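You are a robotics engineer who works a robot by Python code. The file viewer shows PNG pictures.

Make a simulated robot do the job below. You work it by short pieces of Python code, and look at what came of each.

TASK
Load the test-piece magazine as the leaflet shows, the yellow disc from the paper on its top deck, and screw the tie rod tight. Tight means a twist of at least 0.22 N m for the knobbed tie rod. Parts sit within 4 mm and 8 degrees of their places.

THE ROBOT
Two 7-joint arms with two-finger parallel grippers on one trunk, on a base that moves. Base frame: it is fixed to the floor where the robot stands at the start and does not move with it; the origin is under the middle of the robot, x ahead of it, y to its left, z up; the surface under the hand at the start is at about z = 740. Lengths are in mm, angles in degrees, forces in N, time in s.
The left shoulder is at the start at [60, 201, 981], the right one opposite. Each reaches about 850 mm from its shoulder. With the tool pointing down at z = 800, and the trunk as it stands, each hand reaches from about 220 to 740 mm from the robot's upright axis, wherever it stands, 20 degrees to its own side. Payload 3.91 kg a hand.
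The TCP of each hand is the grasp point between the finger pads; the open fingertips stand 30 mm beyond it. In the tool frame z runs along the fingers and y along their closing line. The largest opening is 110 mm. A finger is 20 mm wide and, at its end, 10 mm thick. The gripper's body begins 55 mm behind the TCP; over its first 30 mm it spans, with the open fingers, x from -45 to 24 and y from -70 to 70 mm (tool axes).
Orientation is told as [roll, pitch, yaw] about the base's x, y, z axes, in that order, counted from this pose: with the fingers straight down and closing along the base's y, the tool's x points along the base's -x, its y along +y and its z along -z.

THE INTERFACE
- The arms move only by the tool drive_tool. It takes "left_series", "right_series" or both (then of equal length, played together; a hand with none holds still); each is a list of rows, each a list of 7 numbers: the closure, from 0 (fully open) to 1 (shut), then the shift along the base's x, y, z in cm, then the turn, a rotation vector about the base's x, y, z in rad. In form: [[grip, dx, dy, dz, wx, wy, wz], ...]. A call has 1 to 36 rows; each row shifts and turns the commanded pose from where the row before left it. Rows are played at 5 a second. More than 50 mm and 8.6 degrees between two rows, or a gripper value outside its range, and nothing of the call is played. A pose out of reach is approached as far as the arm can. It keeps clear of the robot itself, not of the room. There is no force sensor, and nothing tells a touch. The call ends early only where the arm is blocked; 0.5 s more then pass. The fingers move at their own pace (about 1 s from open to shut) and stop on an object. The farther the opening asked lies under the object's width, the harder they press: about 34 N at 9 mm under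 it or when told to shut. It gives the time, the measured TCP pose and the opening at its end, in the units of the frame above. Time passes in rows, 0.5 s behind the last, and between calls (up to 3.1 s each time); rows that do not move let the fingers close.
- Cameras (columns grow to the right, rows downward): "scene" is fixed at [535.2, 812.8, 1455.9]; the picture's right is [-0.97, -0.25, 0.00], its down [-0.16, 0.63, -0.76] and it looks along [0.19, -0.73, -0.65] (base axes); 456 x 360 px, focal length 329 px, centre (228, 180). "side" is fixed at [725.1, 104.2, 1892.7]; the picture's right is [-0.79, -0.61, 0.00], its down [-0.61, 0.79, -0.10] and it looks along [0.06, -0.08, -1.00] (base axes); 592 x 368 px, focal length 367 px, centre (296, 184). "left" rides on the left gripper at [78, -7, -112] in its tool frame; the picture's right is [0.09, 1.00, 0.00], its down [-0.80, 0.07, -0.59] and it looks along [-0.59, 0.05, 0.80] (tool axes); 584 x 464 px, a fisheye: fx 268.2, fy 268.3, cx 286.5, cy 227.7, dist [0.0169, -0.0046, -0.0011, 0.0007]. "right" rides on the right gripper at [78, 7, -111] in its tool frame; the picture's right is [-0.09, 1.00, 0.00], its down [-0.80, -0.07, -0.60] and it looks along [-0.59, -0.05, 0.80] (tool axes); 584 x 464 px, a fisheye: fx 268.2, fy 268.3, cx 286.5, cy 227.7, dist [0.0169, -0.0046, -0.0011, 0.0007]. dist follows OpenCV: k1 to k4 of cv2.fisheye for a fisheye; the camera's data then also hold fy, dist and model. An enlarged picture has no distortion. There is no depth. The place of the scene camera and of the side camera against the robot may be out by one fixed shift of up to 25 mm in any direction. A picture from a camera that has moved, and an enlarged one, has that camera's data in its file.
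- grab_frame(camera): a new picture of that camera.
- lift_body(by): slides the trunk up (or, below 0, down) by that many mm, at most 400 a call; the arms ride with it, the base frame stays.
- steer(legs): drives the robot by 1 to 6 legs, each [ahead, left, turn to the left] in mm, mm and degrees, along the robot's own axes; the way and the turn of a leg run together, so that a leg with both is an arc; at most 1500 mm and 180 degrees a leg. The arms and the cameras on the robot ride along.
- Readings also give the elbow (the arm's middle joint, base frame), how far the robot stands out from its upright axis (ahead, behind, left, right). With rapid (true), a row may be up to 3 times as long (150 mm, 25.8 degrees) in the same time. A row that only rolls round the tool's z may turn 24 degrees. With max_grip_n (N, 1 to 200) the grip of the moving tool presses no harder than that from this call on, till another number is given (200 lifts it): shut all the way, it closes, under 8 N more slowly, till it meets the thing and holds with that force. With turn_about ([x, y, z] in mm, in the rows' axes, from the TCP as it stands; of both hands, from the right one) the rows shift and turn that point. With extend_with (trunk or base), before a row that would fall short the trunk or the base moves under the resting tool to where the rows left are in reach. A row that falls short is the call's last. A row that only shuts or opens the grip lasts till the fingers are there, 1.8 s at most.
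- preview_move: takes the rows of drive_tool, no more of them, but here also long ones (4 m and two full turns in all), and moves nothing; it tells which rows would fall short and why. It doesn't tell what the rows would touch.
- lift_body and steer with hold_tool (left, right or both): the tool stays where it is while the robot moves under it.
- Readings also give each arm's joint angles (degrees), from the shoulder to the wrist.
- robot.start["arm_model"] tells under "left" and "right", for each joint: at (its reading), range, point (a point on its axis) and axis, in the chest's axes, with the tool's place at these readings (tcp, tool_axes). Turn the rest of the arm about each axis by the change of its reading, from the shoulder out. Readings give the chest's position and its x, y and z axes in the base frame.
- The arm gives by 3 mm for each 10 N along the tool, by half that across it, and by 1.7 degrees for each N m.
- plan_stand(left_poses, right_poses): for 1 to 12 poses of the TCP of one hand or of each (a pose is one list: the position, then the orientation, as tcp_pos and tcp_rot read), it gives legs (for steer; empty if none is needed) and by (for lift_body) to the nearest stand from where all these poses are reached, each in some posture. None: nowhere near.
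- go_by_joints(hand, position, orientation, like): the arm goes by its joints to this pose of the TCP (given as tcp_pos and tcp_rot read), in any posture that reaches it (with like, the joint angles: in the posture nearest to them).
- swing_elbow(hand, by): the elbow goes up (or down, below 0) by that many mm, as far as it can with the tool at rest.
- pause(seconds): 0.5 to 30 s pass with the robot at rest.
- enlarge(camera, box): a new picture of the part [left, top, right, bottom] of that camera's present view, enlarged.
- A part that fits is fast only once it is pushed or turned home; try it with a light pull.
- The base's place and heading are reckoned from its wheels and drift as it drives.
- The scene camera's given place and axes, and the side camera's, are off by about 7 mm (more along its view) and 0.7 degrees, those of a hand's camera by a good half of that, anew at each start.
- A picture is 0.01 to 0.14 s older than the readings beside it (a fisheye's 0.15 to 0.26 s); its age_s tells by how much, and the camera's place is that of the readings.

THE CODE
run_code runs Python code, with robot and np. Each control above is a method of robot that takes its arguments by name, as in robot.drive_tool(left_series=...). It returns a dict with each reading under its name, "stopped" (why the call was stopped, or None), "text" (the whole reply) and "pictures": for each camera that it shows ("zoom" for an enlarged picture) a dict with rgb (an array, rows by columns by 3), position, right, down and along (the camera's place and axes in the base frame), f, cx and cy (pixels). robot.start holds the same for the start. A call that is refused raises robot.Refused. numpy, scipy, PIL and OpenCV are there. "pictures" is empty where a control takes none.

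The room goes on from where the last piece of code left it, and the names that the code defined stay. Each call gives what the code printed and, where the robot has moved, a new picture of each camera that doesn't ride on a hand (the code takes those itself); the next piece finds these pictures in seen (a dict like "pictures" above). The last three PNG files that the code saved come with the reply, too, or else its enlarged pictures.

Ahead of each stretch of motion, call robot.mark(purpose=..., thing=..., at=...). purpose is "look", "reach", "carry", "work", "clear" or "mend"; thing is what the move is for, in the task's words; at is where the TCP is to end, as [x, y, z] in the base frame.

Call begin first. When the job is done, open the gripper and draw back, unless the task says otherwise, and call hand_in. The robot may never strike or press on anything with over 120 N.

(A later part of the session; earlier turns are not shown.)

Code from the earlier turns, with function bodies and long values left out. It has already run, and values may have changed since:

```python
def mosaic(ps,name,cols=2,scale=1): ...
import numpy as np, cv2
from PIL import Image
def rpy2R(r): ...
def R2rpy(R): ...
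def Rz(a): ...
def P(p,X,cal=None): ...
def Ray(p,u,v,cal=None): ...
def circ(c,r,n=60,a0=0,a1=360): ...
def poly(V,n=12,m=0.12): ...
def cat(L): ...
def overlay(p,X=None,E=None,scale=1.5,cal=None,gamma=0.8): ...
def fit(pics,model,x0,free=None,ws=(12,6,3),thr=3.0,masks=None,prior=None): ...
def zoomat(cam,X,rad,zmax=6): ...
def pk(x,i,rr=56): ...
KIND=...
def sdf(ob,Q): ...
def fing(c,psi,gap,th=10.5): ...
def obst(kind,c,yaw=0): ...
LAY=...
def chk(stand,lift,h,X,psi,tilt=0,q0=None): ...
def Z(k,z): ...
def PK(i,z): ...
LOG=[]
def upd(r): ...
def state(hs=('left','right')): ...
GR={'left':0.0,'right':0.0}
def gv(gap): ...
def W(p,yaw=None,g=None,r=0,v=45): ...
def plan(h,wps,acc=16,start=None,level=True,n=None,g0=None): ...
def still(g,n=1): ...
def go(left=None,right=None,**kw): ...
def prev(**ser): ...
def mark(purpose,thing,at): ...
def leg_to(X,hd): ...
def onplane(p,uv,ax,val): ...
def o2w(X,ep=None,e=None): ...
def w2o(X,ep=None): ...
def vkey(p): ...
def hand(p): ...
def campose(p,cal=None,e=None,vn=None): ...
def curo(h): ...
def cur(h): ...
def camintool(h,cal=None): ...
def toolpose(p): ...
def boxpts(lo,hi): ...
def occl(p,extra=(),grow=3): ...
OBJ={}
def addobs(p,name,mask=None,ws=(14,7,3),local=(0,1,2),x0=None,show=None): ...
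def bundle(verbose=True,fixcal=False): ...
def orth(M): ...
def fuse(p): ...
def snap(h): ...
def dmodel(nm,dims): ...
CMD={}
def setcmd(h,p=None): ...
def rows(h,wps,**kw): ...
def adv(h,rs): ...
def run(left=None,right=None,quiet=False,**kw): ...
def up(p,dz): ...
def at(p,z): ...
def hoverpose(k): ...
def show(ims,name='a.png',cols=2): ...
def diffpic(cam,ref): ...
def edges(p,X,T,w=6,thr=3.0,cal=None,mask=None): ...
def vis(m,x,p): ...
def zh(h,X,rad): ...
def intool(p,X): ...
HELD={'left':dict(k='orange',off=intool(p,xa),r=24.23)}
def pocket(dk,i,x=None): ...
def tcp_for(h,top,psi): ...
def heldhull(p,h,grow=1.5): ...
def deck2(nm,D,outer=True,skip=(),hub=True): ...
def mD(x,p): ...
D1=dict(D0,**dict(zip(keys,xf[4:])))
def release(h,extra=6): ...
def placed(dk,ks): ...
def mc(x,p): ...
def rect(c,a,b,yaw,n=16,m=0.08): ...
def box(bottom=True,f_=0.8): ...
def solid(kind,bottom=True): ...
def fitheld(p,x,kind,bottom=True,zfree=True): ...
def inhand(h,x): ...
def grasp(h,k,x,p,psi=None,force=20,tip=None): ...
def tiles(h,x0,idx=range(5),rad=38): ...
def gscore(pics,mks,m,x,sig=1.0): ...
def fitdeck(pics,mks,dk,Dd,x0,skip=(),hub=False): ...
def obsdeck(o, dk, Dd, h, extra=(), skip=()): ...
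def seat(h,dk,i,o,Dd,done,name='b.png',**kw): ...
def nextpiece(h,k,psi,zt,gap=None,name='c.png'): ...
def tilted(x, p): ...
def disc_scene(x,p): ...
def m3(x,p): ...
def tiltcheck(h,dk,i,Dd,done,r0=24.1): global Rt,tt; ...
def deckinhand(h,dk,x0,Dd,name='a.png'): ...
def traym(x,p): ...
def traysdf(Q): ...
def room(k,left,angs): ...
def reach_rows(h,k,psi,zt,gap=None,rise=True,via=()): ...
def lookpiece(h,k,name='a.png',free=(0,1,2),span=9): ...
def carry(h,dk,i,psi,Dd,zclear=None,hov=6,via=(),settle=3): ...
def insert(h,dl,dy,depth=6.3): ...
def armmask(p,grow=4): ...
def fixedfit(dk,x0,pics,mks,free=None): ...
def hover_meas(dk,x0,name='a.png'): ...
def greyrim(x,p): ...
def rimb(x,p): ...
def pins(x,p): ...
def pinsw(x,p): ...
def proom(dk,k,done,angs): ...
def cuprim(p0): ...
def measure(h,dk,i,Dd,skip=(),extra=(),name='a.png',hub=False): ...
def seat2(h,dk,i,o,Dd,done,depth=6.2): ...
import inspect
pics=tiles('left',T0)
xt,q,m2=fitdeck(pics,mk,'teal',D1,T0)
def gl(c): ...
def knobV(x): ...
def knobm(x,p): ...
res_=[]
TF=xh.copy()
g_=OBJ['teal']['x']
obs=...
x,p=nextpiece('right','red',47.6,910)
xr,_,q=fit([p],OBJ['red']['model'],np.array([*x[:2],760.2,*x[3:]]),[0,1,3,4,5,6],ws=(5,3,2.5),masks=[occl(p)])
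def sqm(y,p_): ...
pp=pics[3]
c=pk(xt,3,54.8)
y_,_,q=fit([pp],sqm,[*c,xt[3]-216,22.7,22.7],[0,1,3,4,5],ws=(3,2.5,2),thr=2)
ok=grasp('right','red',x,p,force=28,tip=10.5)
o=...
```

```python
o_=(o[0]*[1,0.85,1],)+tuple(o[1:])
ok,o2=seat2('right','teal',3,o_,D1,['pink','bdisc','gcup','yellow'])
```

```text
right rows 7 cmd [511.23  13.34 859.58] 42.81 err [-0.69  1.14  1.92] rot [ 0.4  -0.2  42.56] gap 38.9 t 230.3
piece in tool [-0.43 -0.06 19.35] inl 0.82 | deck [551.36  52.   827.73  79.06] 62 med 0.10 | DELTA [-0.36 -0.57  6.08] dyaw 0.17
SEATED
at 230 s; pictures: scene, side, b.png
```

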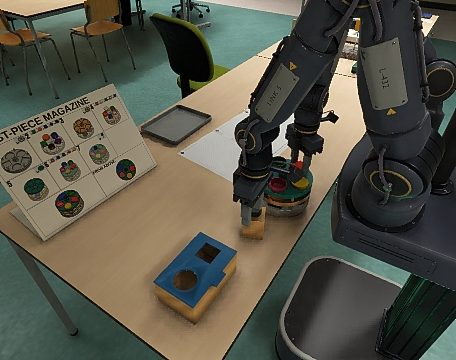

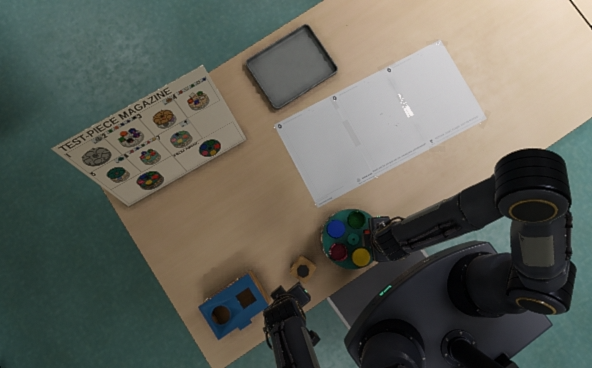

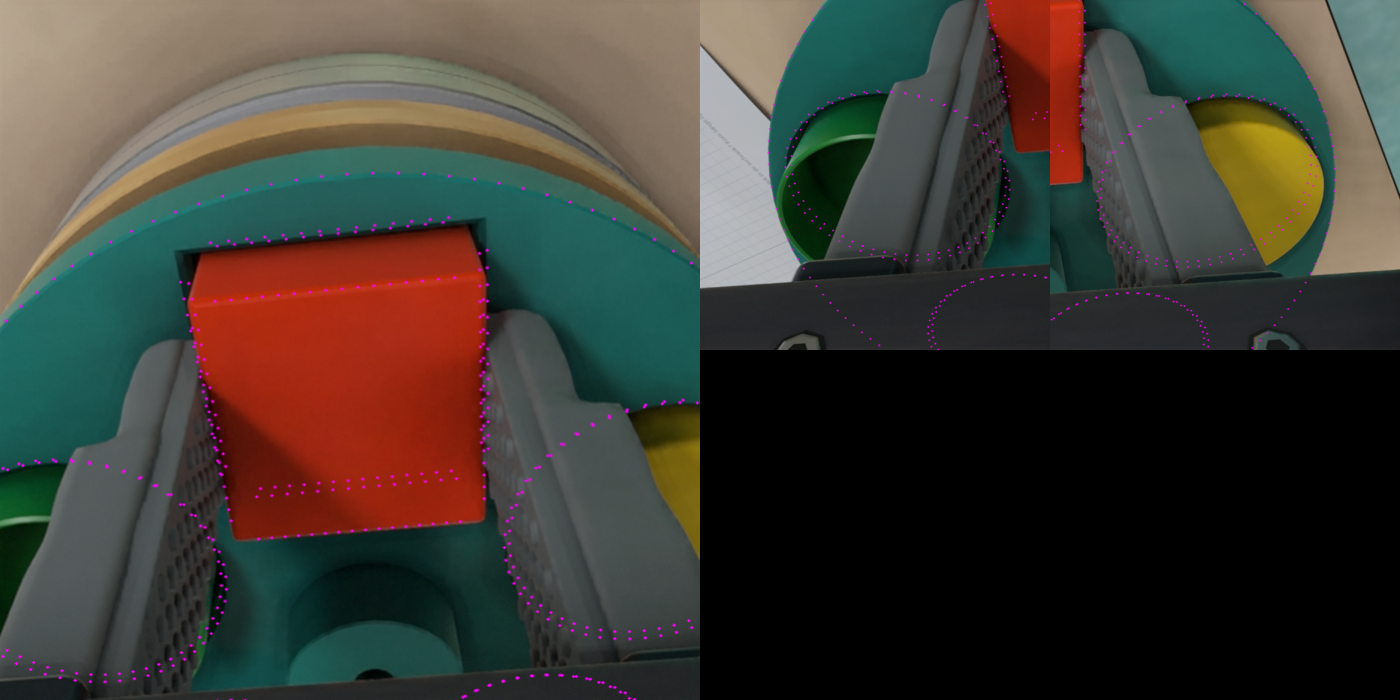

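```python
r=release('right',5); HELD['right']=None; setcmd('right'); setcmd('left')
KB=res_[1][1].copy(); KB[3]=-1.0
a=CMD['right'][0]; RP=np.array([560,-185,935.])
rr=rows('right',[W(at(a,925),r=(35,60)),W(RP,15,gv(60))])
Hk=at(KB[:3],KB[2]+48)
rl=rows('left',[W(at(Hk,903),-13.9,gv(52),r=(40,20),v=25),W(Hk,v=14)])
n_=max(len(rr),len(rl))+2
rl=still(GR['left'],n_-2-len(rl))+rl+still(gv(52),2); rr=rr+still(rr[-1][0],n_-len(rr))
pv=prev(left=rl,right=rr); print(n_,pv)
if 'every row' in pv:
    mark('reach','tie rod',Hk); r=run(left=rl,right=rr)
    f=snap('left'); pk_=zh('left',up(KB[:3],-8),36)
    xk,_,q=fit([pk_],knobm,KB,[0,1,3],ws=(14,8,4,2.5),thr=1.5); print(xk,q)
    xk,_,q=fit([pk_],knobm,xk,[0,1,2,3],ws=(4,2.5),thr=1.5); print(xk,q,'in tool',intool(pk_,xk))
    fr=snap('right'); pr_=zh('right',up(TF[:3],-20),110)
    mosaic([overlay(f,None,None,1.1),overlay(pk_,knobm(xk,pk_)[0],None,1.1,gamma=.55),overlay(fr,None,None,1.1),overlay(pr_,None,None,1.1)],'a.png',2)
```

```text
right rows 1 cmd [511.23  13.34 859.58] 42.81 err [-0.59  1.24  1.42] rot [ 0.5  -0.1  42.56] gap 45.9 t 231.1
11 every row is in reach
left rows 11 cmd [608.89 208.94 878.45] -13.9 err [ 0.05  0.31 -0.95] rot [ -0.4    0.   -13.94] gap 52.5 t 234.5
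right rows 11 cmd [ 560. -185.  935.] 15.0 err [-1.71  0.13  0.1 ] rot [ 0.4   0.1  15.46] gap 60.1 t 234.5
[608.95 211.52 830.45  -1.01  18.     5.52] {'n': 64, 'med': 0.42313187330941354, 'inl': 1.0}
[609.19 211.48 829.91  -1.18  18.     5.52] {'n': 70, 'med': 0.3591275753483807, 'inl': 1.0} in tool [ 0.11  1.76 47.81]
at 234 s; pictures: scene, side, a.png
```

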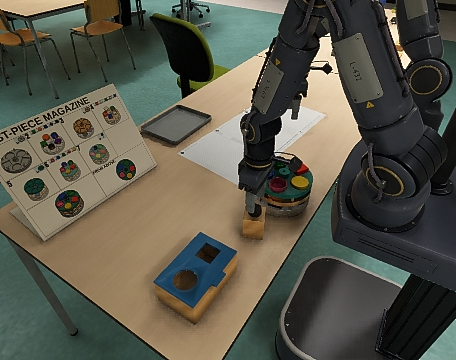

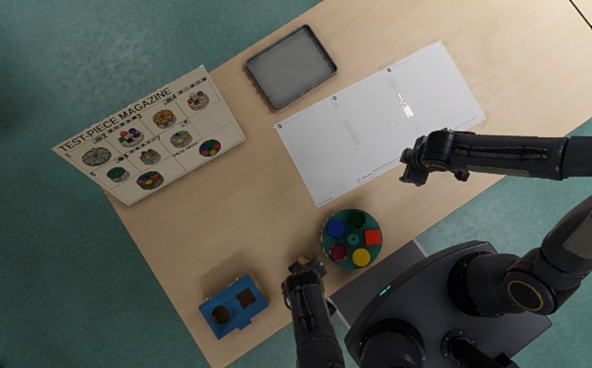

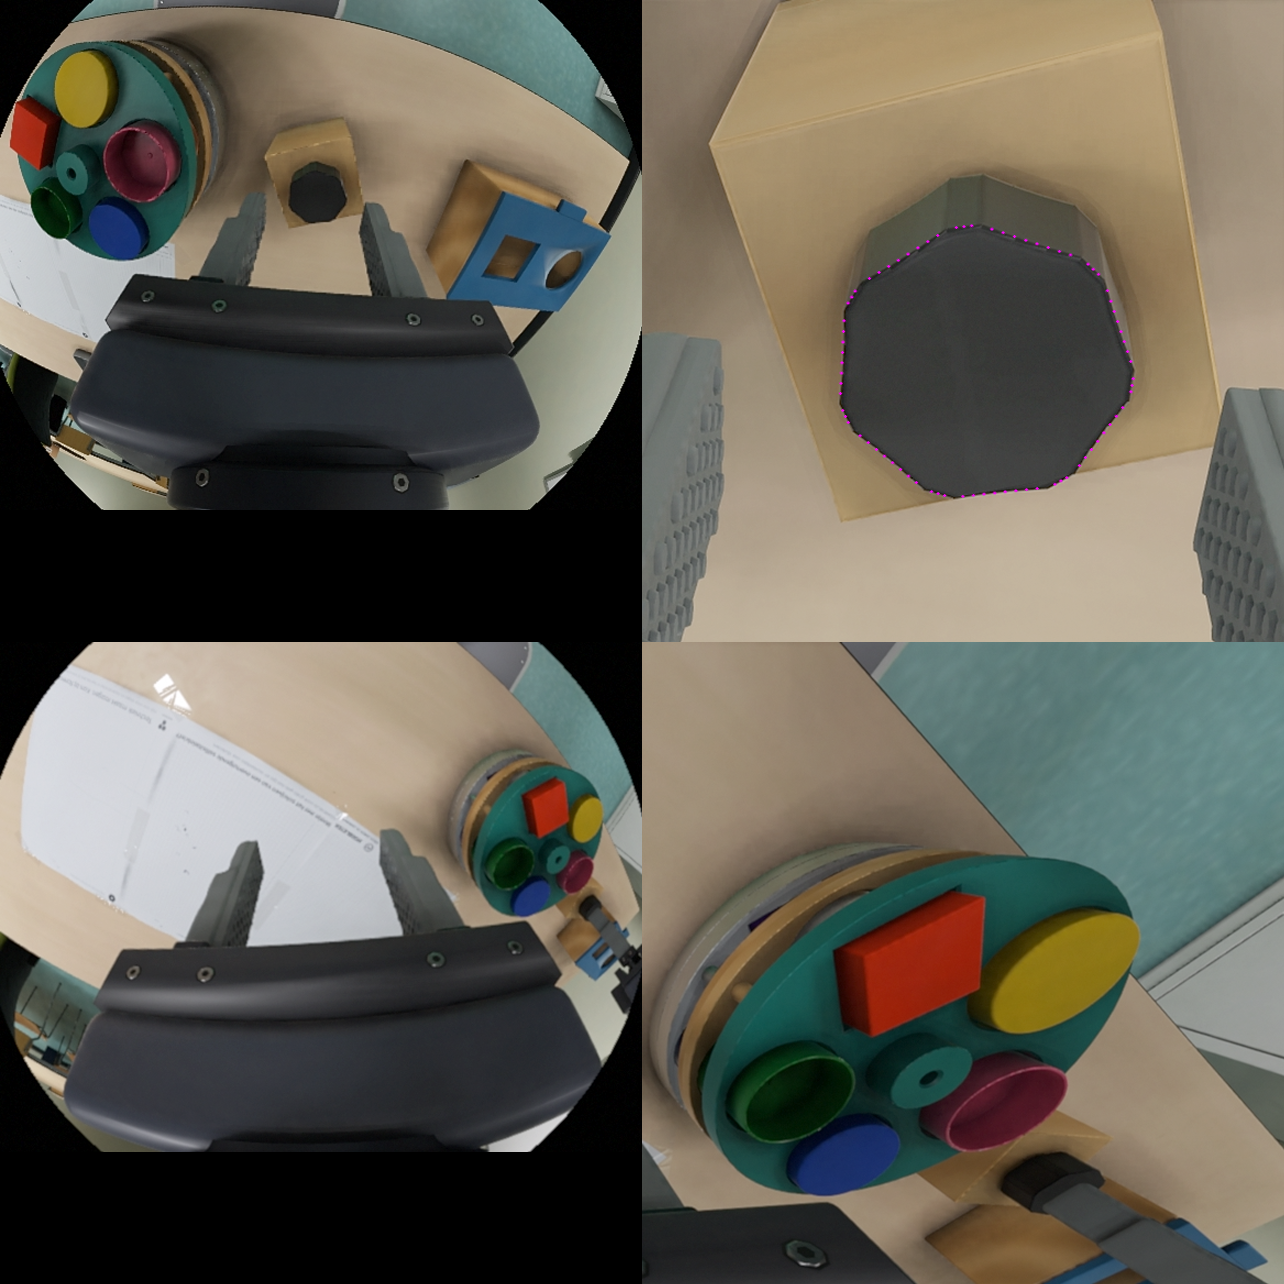

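```python
def knob2(x,p):
    X,T=knobm(x[:6],p); C=np.array(p['position']); Xb=X-[0,0,x[6]]; nrm=np.stack([T[:,1],-T[:,0],0*T[:,0]],-1); nr=((C-Xb)*nrm).sum(1)>25
    Tb=T.copy(); Tb[~nr]=np.nan
    return np.vstack([X,Xb]),np.vstack([T,Tb])
for H0 in (16,18,20,22):
    xx,_,q=fit([pk_],knob2,[*xk,H0],[6],ws=(8,4,2.5),thr=1.5); print(xx[6],q)
Image.fromarray(overlay(pk_,vis(knob2,xx,pk_),None,1.4,gamma=.55)).save('a.png')
```

```text
16.309332500707438 {'n': 90, 'med': 0.3447599398588439, 'inl': 1.0}
16.285788691071698 {'n': 90, 'med': 0.3474172502751504, 'inl': 1.0}
16.285459801462096 {'n': 90, 'med': 0.3474172502751504, 'inl': 1.0}
23.27770105845782 {'n': 83, 'med': 0.3934496343130203, 'inl': 1.0}
at 234 s; pictures: a.png
```

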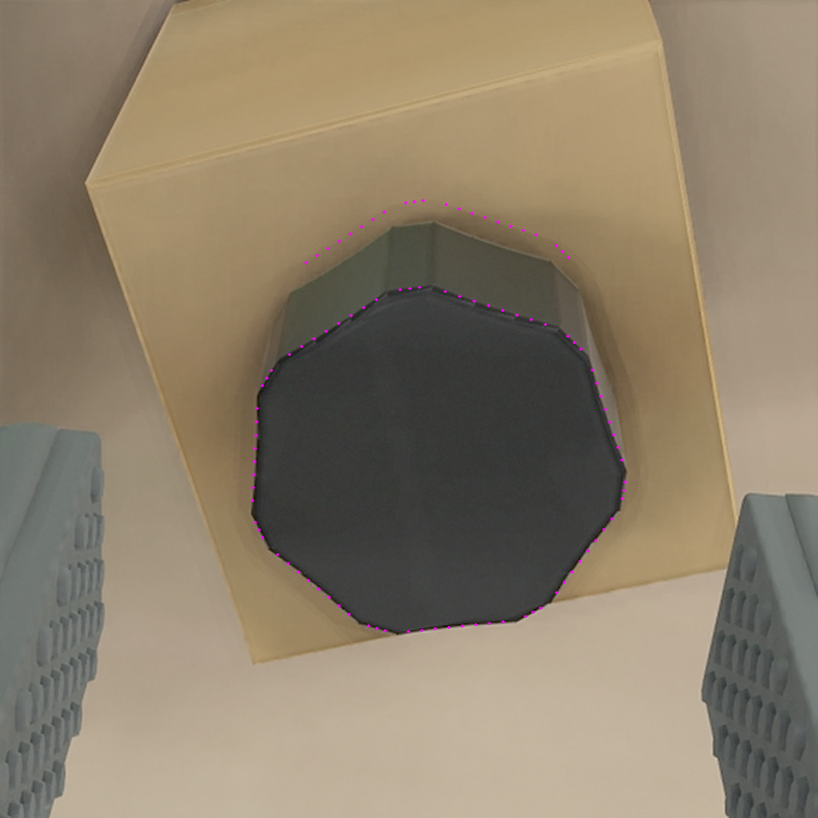

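```python
R,t=toolpose(pk_); CMD['left']=(t.copy(),R2rpy(R)[2])
psi=xk[3]-90+3*180/7; print(psi)
ctr=xk[:3]+0.5*rpy2R([0,0,psi])[:,1]
Gp=at(ctr,xk[2]-13.5+30)
rs=rows('left',[W(at(ctr,t[2]-8),psi,r=5,v=14),W(Gp,v=14)],acc=12)+still(GR['left'])+still(1)
mark('reach','tie rod',Gp); r=run(left=rs,max_grip_n=30)
f=snap('left'); R,t=toolpose(f); p=zh('left',t+R@[0,0,24],36)
x0=np.array([*(t+R@[0,-.5,16.5]),*xk[3:]])
xg,_,q=fit([p],knobm,x0,[0,1,2,3],ws=(10,6,4,2.5),thr=1.5); print(xg,q,'in tool',intool(p,xg),'yaw rel',xg[3]-R2rpy(R)[2])
Image.fromarray(overlay(p,knobm(xg,p)[0],None,1.3,gamma=.55)).save('a.png'); state()
for L in LOG:
    if 170<L['time']<175: print(L['time'],L['left_tcp_rot'],L['left_joint angles'],L.get('left_elbow'))
print(LOG[-1].keys())
```

```text
-14.032355874860528
left rows 6 cmd [609.31 211.96 846.41] -14.03 err [ 0.81 -0.3  -0.81] rot [ -0.1   -0.1  -14.04] gap 33.8 t 236.9
[609.24 210.91 830.04  -0.69  18.     5.52] {'n': 63, 'med': 0.4973377866034303, 'inl': 0.9047619047619048} in tool [ 0.53  0.04 16.3 ] yaw rel 13.286088056279722
left [613.2, 207.0, 845.6] [-0.1, -0.1, -14.6] gap 33.8 q [-14.9, 39.4, -22.8, 128.8, -24.3, 13.9, 23.2]
right [557.0, -188.9, 935.5] [0.4, 0.1, 14.9] gap 60.1 q [6.0, 29.9, 14.7, 115.2, -39.2, 45.6, 5.4]
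t 236.9 base [224.3, 102.8, -17.1] chest [225.7, 103.4, 1089.9]
170.4 [-0.2, 0.2, -21.4] [-40.7, 45.9, -15.0, 123.1, -16.8, 22.6, 41.1] [495.4, 160.1, 1366.0]
171.7 [-0.2, 0.2, -21.4] [-40.2, 47.1, -15.0, 122.5, -16.9, 21.9, 40.9] [498.6, 153.6, 1363.4]
172.6 [-0.2, 0.1, -21.4] [-40.3, 47.0, -15.1, 122.7, -16.9, 21.8, 41.0] [498.2, 155.9, 1362.9]
173.9 [-0.1, 0.1, -21.3] [-40.2, 48.6, -15.3, 122.6, -17.0, 20.4, 41.2] [502.6, 147.6, 1357.0]
174.7 [-0.1, 0.2, -21.4] [-40.2, 48.7, -15.3, 122.5, -17.0, 20.5, 41.1] [503.1, 149.5, 1358.5]
dict_keys(['stopped', 'text', 'time', 'left_tcp_pos', 'left_tcp_rot', 'left_finger_gap', 'left_joint angles', 'left_elbow', 'right_tcp_pos', 'right_tcp_rot', 'right_finger_gap', 'right_joint angles', 'right_elbow', "left joints allow a turn about the tool's z of", 'trunk travel left (down, up)', 'robot x, y, heading', 'stands out', 'chest position', 'chest axes'])
at 237 s; pictures: scene, side, a.png
```

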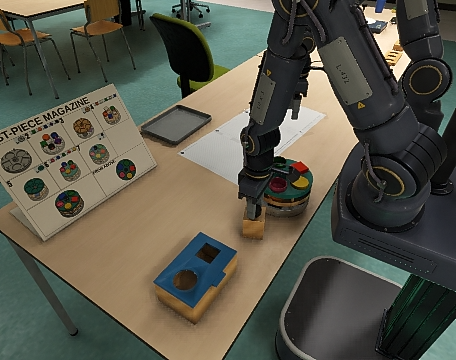

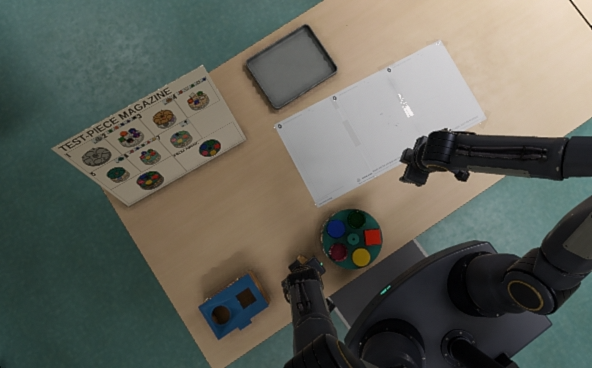

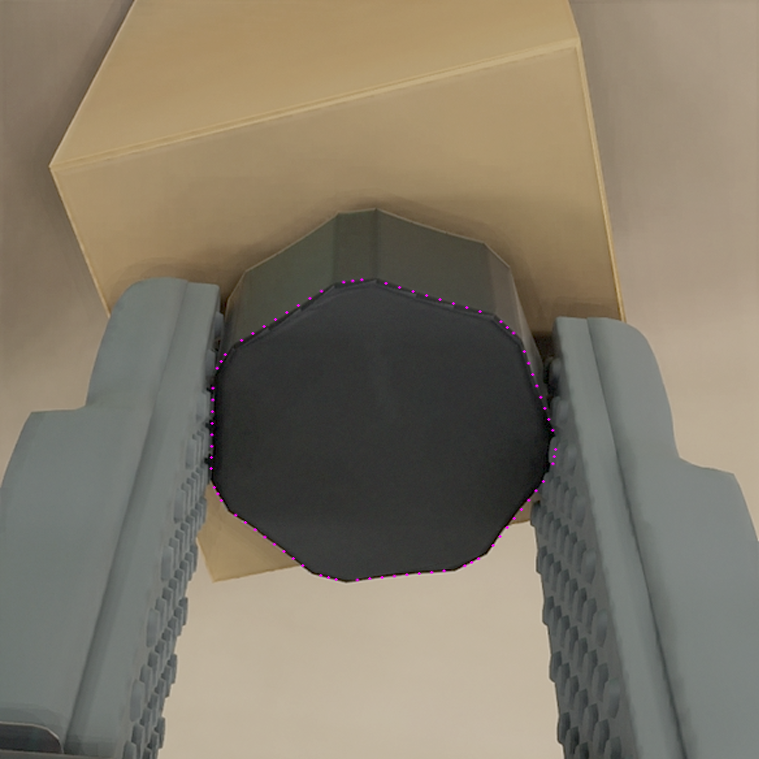

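```python
HELD['left']=dict(k='rod',off=intool(p,xg),yaw=xg[3]-R2rpy(R)[2]); KG=xg.copy()
a,yw=CMD['left']; HB=np.array([551.6,52.3,844.0]); psi=95
T_=tcp_for('left',up(HB,10+74+16.3),psi); print(T_)
rs=rows('left',[W(up(a,78),yw,v=16),W(at(a,T_[2]+6),yw,r=(36,40),v=25),W(T_,psi,v=45)],acc=10)+still(1,3)
pv=prev(left=rs); print(len(rs),pv)
if 'every row' in pv:
    mark('carry','tie rod',T_); r=run(left=rs); state(); print(r["left joints allow a turn about the tool's z of"])
    f=snap('left'); R,t=toolpose(f); fr=snap('right')
    pl=zh('left',up(HB,25),45); pr_=zh('right',up(HB,45),65); ps_=zoomat('scene',up(HB,45),70)
    mosaic([overlay(f,None,None,1.1),overlay(pl,None,None,1.1),overlay(pr_,None,None,1.1),overlay(ps_,None,None,1.4)],'a.png',2)
```

```text
[551.6   52.84 960.6 ]
27 every row is in reach
left rows 27 cmd [551.6   52.84 960.6 ] 95.0 err [-0.19 -4.16  1.4 ] rot [ 0.   -0.3  95.06] gap 33.8 t 242.3
left [552.9, 44.6, 962.0] [0.0, -0.3, 94.5] gap 33.8 q [-62.8, 36.2, -36.4, 120.4, 4.9, 39.8, 137.5]
right [558.7, -188.1, 935.3] [0.4, 0.1, 14.9] gap 60.1 q [6.0, 30.0, 14.7, 115.2, -39.2, 45.6, 5.4]
t 242.3 base [224.3, 102.8, -17.1] chest [225.3, 103.0, 1089.9]
[360.0, -90.0]
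at 242 s; pictures: scene, side, a.png
```

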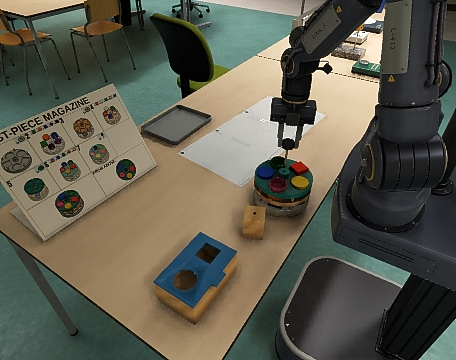

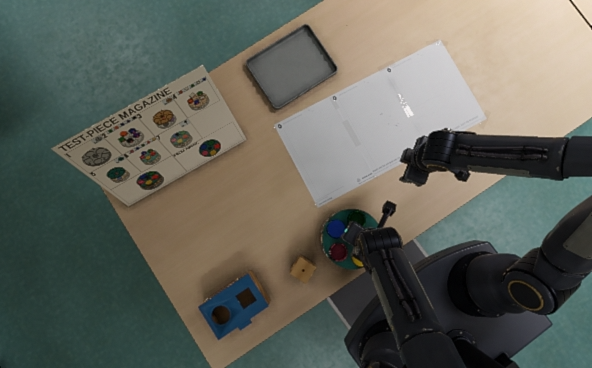

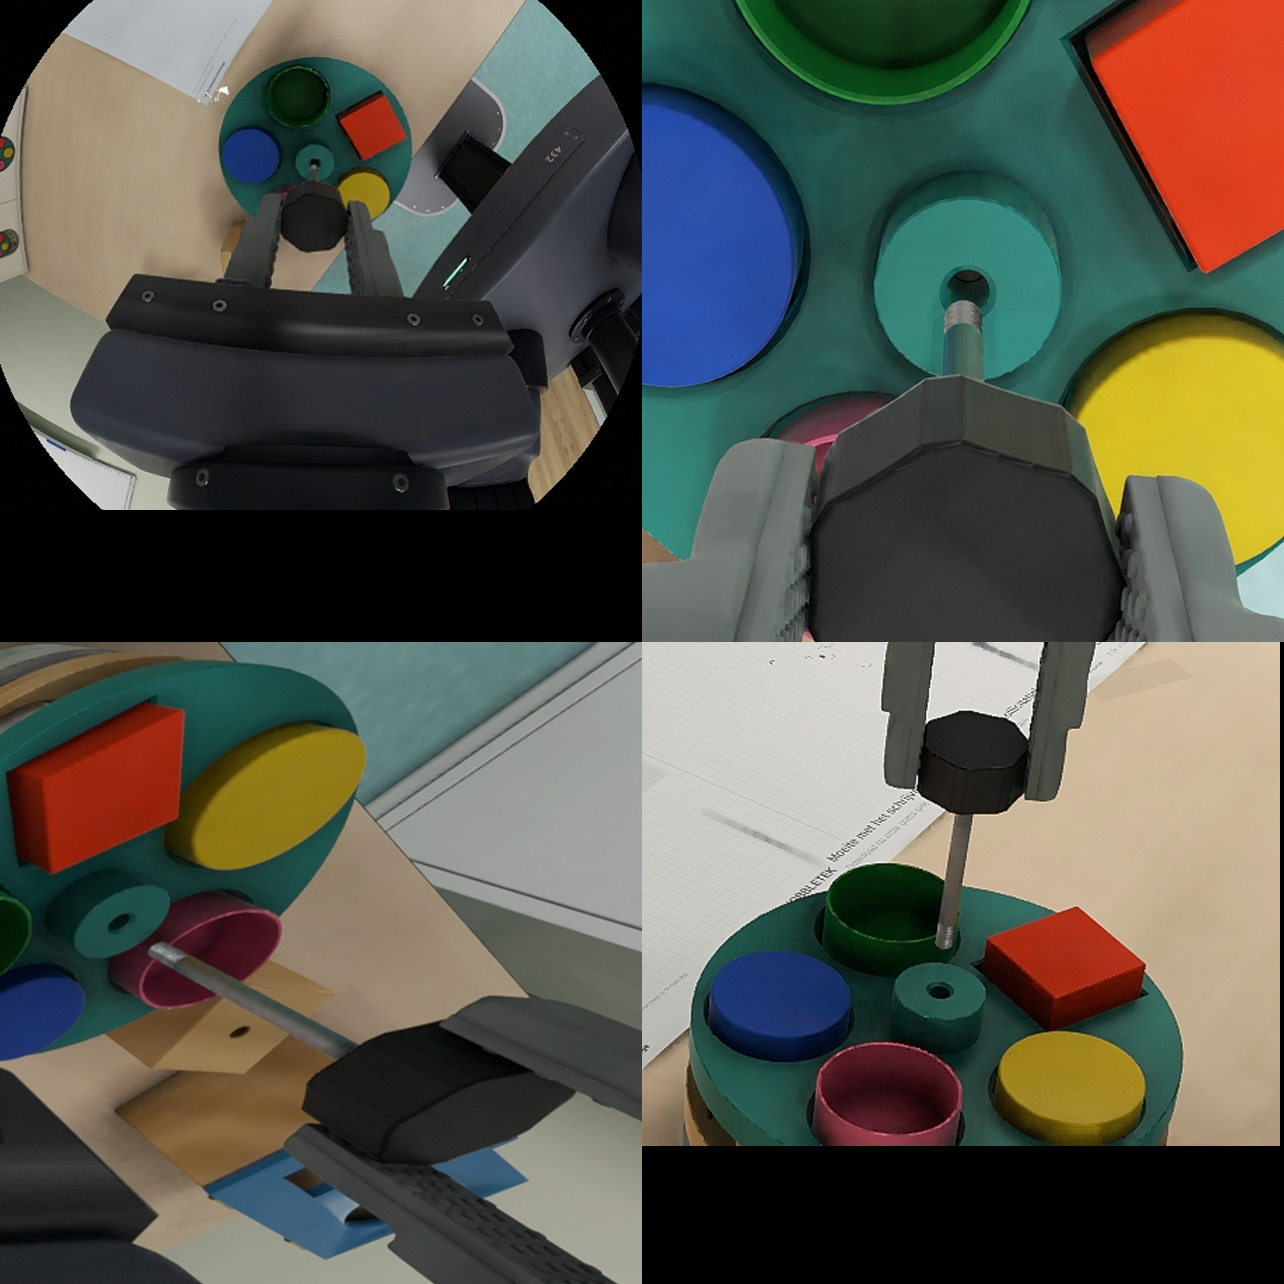

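```python
def hubm(x,p):  # centre of hub top
    return cat([circ(x[:3],x[3],48),circ(x[:3],x[4],24)])
def shifted(p,d):
    q=dict(p); q['position']=np.array(p['position'],float)+d; return q
def reg(p,H0=HB,mask=None):
    x,_,q=fit([p],hubm,[*H0,15.8,4.85],[0,1],ws=(16,8,4,2.5),thr=2,masks=None if mask is None else [mask])
    x,_,q=fit([p],hubm,x,[0,1,3,4],ws=(3,2),thr=2,masks=None if mask is None else [mask])
    return x,q
def rodm(x,p,s0=8,s1=42):  # tip xyz, top-of-knob xy, length to knob top, radius
    A=np.array(x[:3]); B=np.array([x[3],x[4],x[2]+x[5]]); u=(B-A)/np.linalg.norm(B-A); C=campose(p)[1]
    S=A+np.linspace(s0,s1,16)[:,None]*u; n=np.cross(u,C-S); n/=np.linalg.norm(n,axis=1)[:,None]
    e1=n[0]; e2=np.cross(e1,u); e2*=np.sign(e2@(C-A)); a=np.radians(np.linspace(35,145,9))[:,None]
    tipX=A+x[6]*(np.cos(a)*e1+np.sin(a)*e2); tipT=-np.sin(a)*e1+np.cos(a)*e2
    return np.vstack([S+x[6]*n,S-x[6]*n,tipX]),np.vstack([np.tile(u,(32,1)),tipT])
pl=zh('left',up(HB,12),24); pr_=zh('right',up(HB,25),42); ps_=zoomat('scene',up(HB,45),60)
RG=[reg(p_) for p_ in (pl,pr_,ps_)]
for g__ in RG: print(g__)
mosaic([overlay(p_,hubm(g__[0],p_)[0],None,s_) for p_,g__,s_ in zip((pl,pr_,ps_),RG,(1.2,1.2,1.55))],'a.png',3)
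print('tool',t,R2rpy(R),'knob top',t+R@HELD['left']['off'])
```

```text
(array([551.28,  52.3 , 844.  ,  15.66,   4.88]), {'n': 50, 'med': 0.32927037431686823, 'inl': 0.96})
(array([552.29,  50.58, 844.  ,  15.91,   4.83]), {'n': 55, 'med': 0.2660841602646998, 'inl': 1.0})
(array([552.09,  52.41, 844.  ,  15.86,   4.77]), {'n': 62, 'med': 0.18064787768640053, 'inl': 1.0})
tool [551.36  49.54 961.82] [-0.03 -0.25 94.98] knob top [551.37  49.07 945.52]
at 242 s; pictures: none, as the robot has not moved
```

View /workdir/runs/start0/a.png

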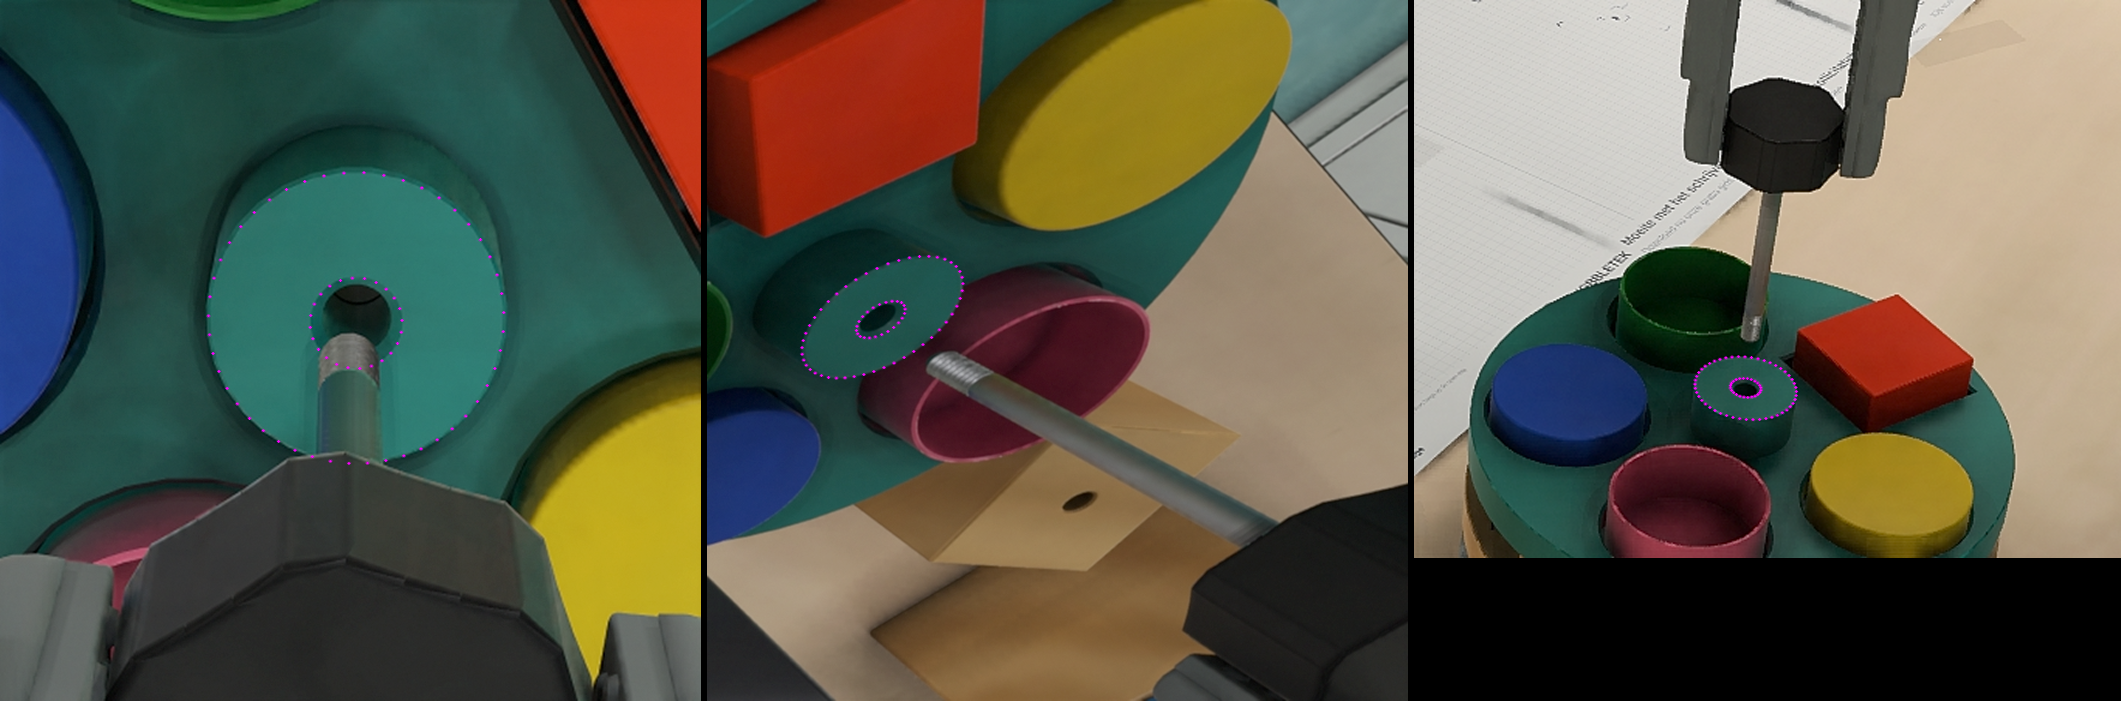

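```python
def rodfit(pics,RG,x0,free,s1=(30,42,42)):
    pp=[dict(shifted(p_,HB-g__[0][:3]),s1=s_) for p_,g__,s_ in zip(pics,RG,s1)]
    m=lambda x,p: rodm(x,p,3,p['s1'])
    x,_,q=fit(pp,m,x0,free,ws=(10,6,3,2.5),thr=2); return x,q,pp,m
pp=[shifted(p_,HB-g__[0][:3]) for p_,g__ in zip((pl,pr_,ps_),RG)]
uv=[(348/1.2,348/1.2),((936-707)/1.2,364/1.2),((1750-1414)/1.55,336/1.55)]
A_=np.zeros((3,3));b_=np.zeros(3)
for p_,(u_,v_) in zip(pp,uv):
    o_,d_=Ray(p_,u_,v_); M=np.eye(3)-np.outer(d_,d_); A_+=M; b_+=M@o_
tip=np.linalg.solve(A_,b_); print(tip)
xr,q,pp,m=rodfit((pl,pr_,ps_),RG,[*tip,551.7,49.1,945.5-tip[2],2.9],[0,1,2,3,4,6])
print(xr,q,'tip rel hole',xr[:3]-HB,'lean',np.degrees((xr[3:5]-xr[:2])/xr[5]))
# knob in the same frames
pk2=shifted(zh('left',t+R@[0,0,24],36),HB-RG[0][0][:3])
xg2,_,q=fit([pk2],knobm,[*(t+R@HELD['left']['off']+HB-RG[0][0][:3]),R2rpy(R)[2]+HELD['left']['yaw'],*KB[4:]],[0,1,2,3],ws=(6,4,2.5),thr=1.5); print('knob',xg2,q)
xg3,_,q=fit([pp[2]],knobm,xg2,[0,2],ws=(6,4,2.5),thr=1.5); print('knob scene',xg3,q)
pz=zh('right',up(xr[:3],5),14)
mosaic([overlay(p_,m(xr,p_)[0],None,s_) for p_,s_ in zip(pp,(1.2,1.2,1.55))]+[overlay(pz,None,None,1.2)],'b.png',2)
```

```text
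[552.88  48.81 862.12]
[552.59  49.72 862.73 551.54  49.91  83.38   2.99] {'n': 104, 'med': 0.20468692921214732, 'inl': 0.9807692307692307} tip rel hole [ 0.99 -2.58 18.73] lean [-0.72  0.13]
knob [551.67  49.13 945.52 108.02  18.     5.52] {'n': 58, 'med': 0.4966056194959052, 'inl': 0.9137931034482759}
knob scene [551.83  49.13 945.79 108.02  18.     5.52] {'n': 68, 'med': 0.6380183333519291, 'inl': 0.8676470588235294}
at 242 s; pictures: b.png
```

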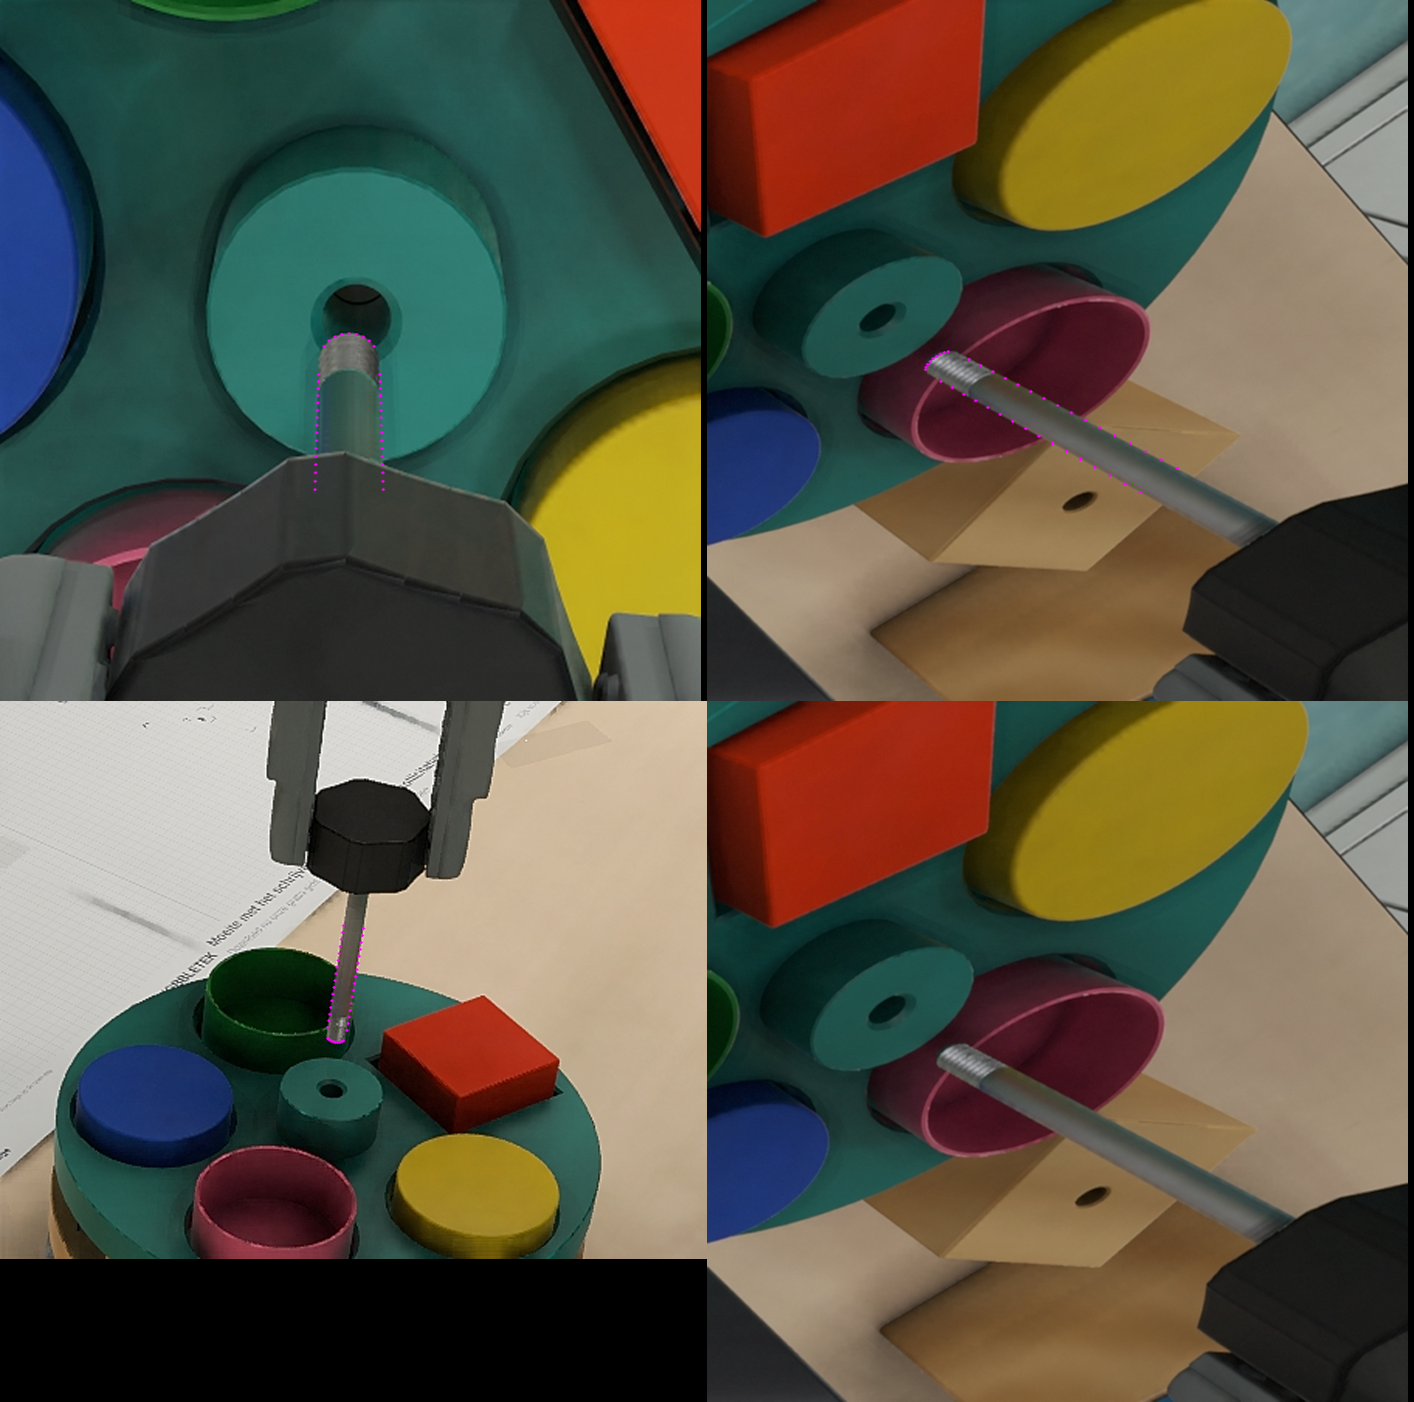

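```python
a,yw=CMD['left']; T1=a+[-0.6,1.6,-15.5]
mark('carry','tie rod',T1); r=run(left=rows('left',[W(T1,yw,v=8)],acc=6)+still(1,3))
def rodlook(x0,name='b.png',s1=(22,42,42)):
    f=snap('left'); R,t=toolpose(f); fr=snap('right')
    pl=zh('left',up(HB,6),24); pr_=zh('right',up(HB,20),42); ps_=zoomat('scene',up(HB,35),60); pics=(pl,pr_,ps_)
    RG=[]
    for p_ in pics:
        hull=np.vstack([circ([x0[0],x0[1],max(x0[2],844)],4.2,16)[0],circ([x0[3],x0[4],x0[2]+66],4.2,16)[0]]); hp=cv2.convexHull(P(p_,hull).astype(np.float32))
        kh=cv2.convexHull(P(p_,np.vstack([circ([x0[3],x0[4],x0[2]+z_],19,16)[0] for z_ in (66.7,83)])).astype(np.float32))
        mk=lambda e,hp=hp,kh=kh: np.array([cv2.pointPolygonTest(hp,(float(u),float(v)),False)<0 and cv2.pointPolygonTest(kh,(float(u),float(v)),False)<0 for u,v in e],bool)
        RG.append(reg(p_,mask=mk))
    print([g__[0].round(2).tolist() for g__ in RG])
    xr,q,pp,m=rodfit(pics,RG,x0,[0,1,2,3,4],s1)
    print('rod',xr,q,'tip rel hole',xr[:3]-HB,'lean',np.degrees((xr[3:5]-xr[:2])/xr[5]),'tool',t)
    mosaic([overlay(p_,np.vstack([m(xr,p_)[0],hubm([*HB,15.8,4.85],p_)[0]]),None,s_) for p_,s_ in zip(pp,(1.1,1.1,1.4))],name,3)
    return xr
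xr=rodlook(xr+[-0.8,2.3,-15.5,-0.8,2.3,0,0])
```

```text
left rows 7 cmd [551.    54.44 945.1 ] 95.0 err [-0.33 -1.66  1.9 ] rot [ 0.1  -0.3  94.76] gap 33.8 t 243.8
[[551.32, 53.21, 844.0, 15.72, 4.99], [552.29, 50.49, 844.0, 15.9, 4.73], [552.09, 52.46, 844.0, 15.81, 4.6]]
rod [551.43  52.42 847.86 550.22  52.58  83.38   2.99] {'n': 111, 'med': 0.2706134031863149, 'inl': 0.9819819819819819} tip rel hole [-0.17  0.12  3.86] lean [-0.83  0.11] tool [550.38  53.04 947.28]
at 244 s; pictures: scene, side, b.png
```

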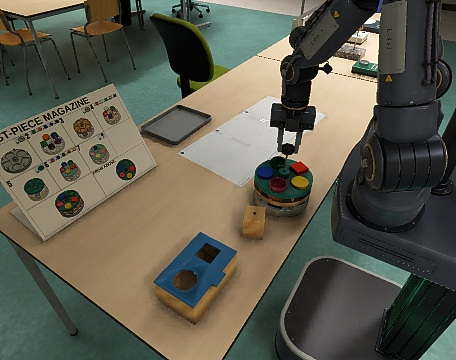

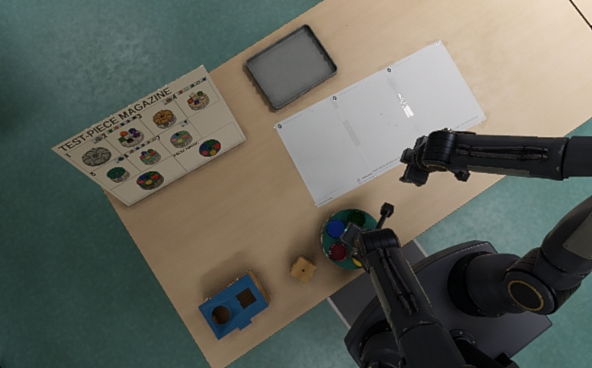

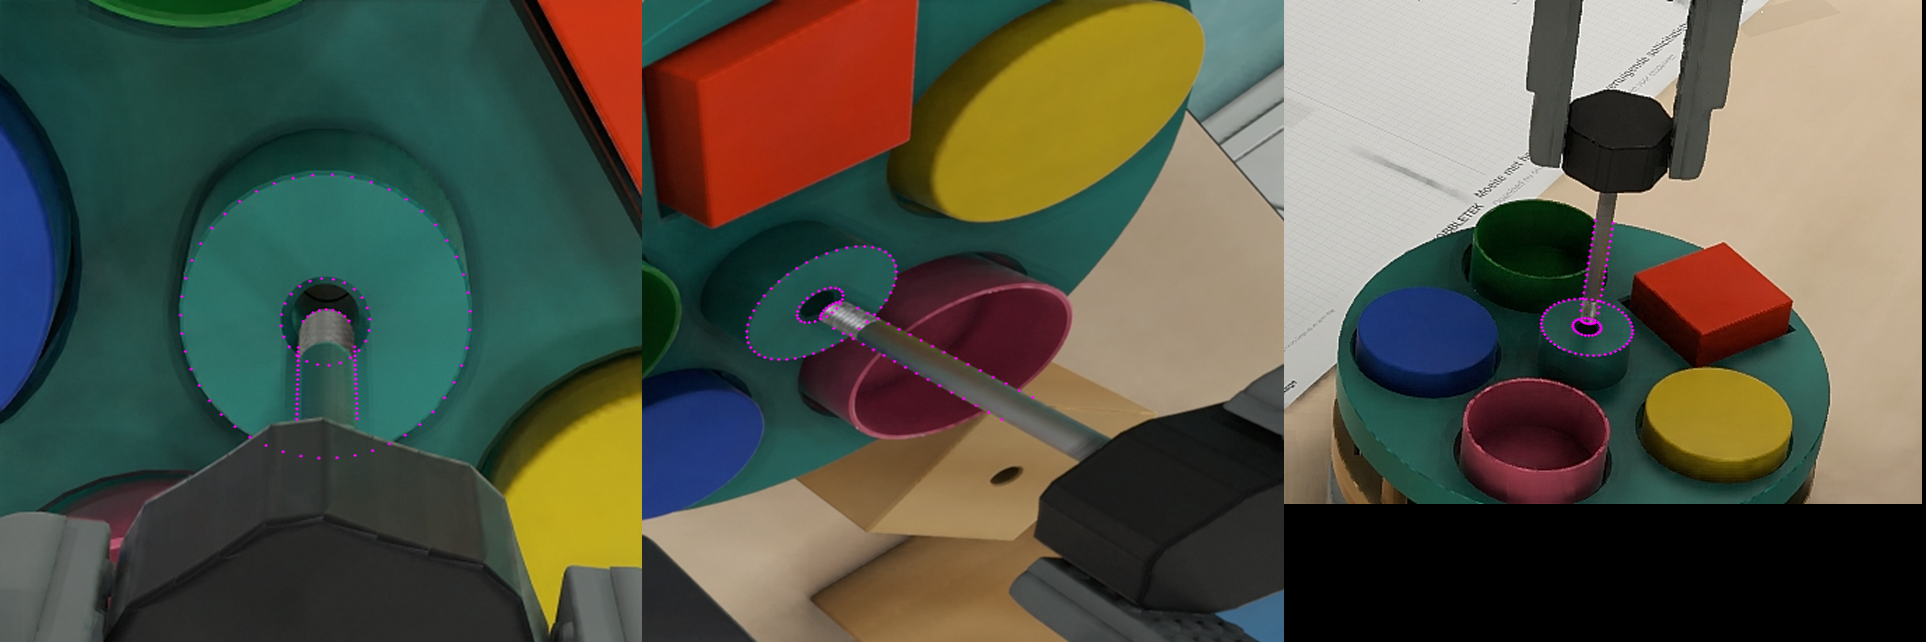

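```python
a,yw=CMD['left']; T1=a+[0.7,-0.3,-61.0]
rs=rows('left',[W(a+[0.1,-0.1,-8],yw,v=4,r=2),W(a+[0.6,-0.3,-52],v=8,r=2),W(T1,v=3.5)],acc=3)+still(1,2)
mark('carry','tie rod',T1); r=run(left=rs); state()
def knoblook(z0,yaw0=None,name='b.png',pr=True):
    f=snap('left'); R,t=toolpose(f); fr=snap('right')
    pl=zh('left',[*HB[:2],z0-8],36); pr_=zh('right',up(HB,14),42); ps_=zoomat('scene',up(HB,10),60)
    # knob in the hand camera
    y0=R2rpy(R)[2]+HELD['left']['yaw'] if yaw0 is None else yaw0
    c0=t+R@HELD['left']['off']; c0[2]=z0
    xg,_,q=fit([pl],knobm,[*c0,y0,*KB[4:]],[0,1,3],ws=(16,10,6,4),thr=1.5)
    xg,_,q=fit([pl],knobm,xg,[0,1,2,3],ws=(4,2.5),thr=1.5)
    # knob in the scene camera, on the magazine's axis
    xs,_,q2=fit([ps_],knobm,[552.1,52.45,xg[2],xg[3],*KB[4:]],[0,2],ws=(8,4,2.5),thr=1.5)
    if pr: print('knob',xg[:4],'inl %.2f'%q['inl'],'in tool',intool(pl,xg),'yaw rel %.2f'%(xg[3]-R2rpy(R)[2]),'| scene',xs[:3],'inl %.2f'%q2['inl'])
    mosaic([overlay(pl,knobm(xg,pl)[0],None,1.1,gamma=.6),overlay(pr_,None,None,1.1,gamma=.6),overlay(ps_,knobm(xs,ps_)[0],None,1.4,gamma=.6)],name,3)
    return xg,xs,(pl,pr_,ps_)
xg,xs,pcs=knoblook(946.1-14.9-61)
```

```text
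left rows 14 cmd [551.7   54.14 884.1 ] 95.0 err [-0.64 -0.56  0.1 ] rot [ 0.2  -0.2  94.96] gap 33.8 t 247.1
left [552.6, 49.5, 884.2] [0.2, -0.2, 94.4] gap 33.8 q [-52.9, 47.3, -28.9, 122.6, 8.6, 24.9, 133.7]
right [558.7, -188.2, 935.3] [0.4, 0.1, 14.9] gap 60.1 q [6.0, 30.1, 14.7, 115.2, -39.3, 45.5, 5.4]
t 247.1 base [224.3, 102.8, -17.1] chest [225.2, 103.0, 1090.5]
knob [551.53  52.54 868.19 107.61] inl 0.95 in tool [ 0.43  0.12 16.46] yaw rel 12.62 | scene [552.7   52.45 869.84] inl 0.95
at 247 s; pictures: scene, side, b.png
```

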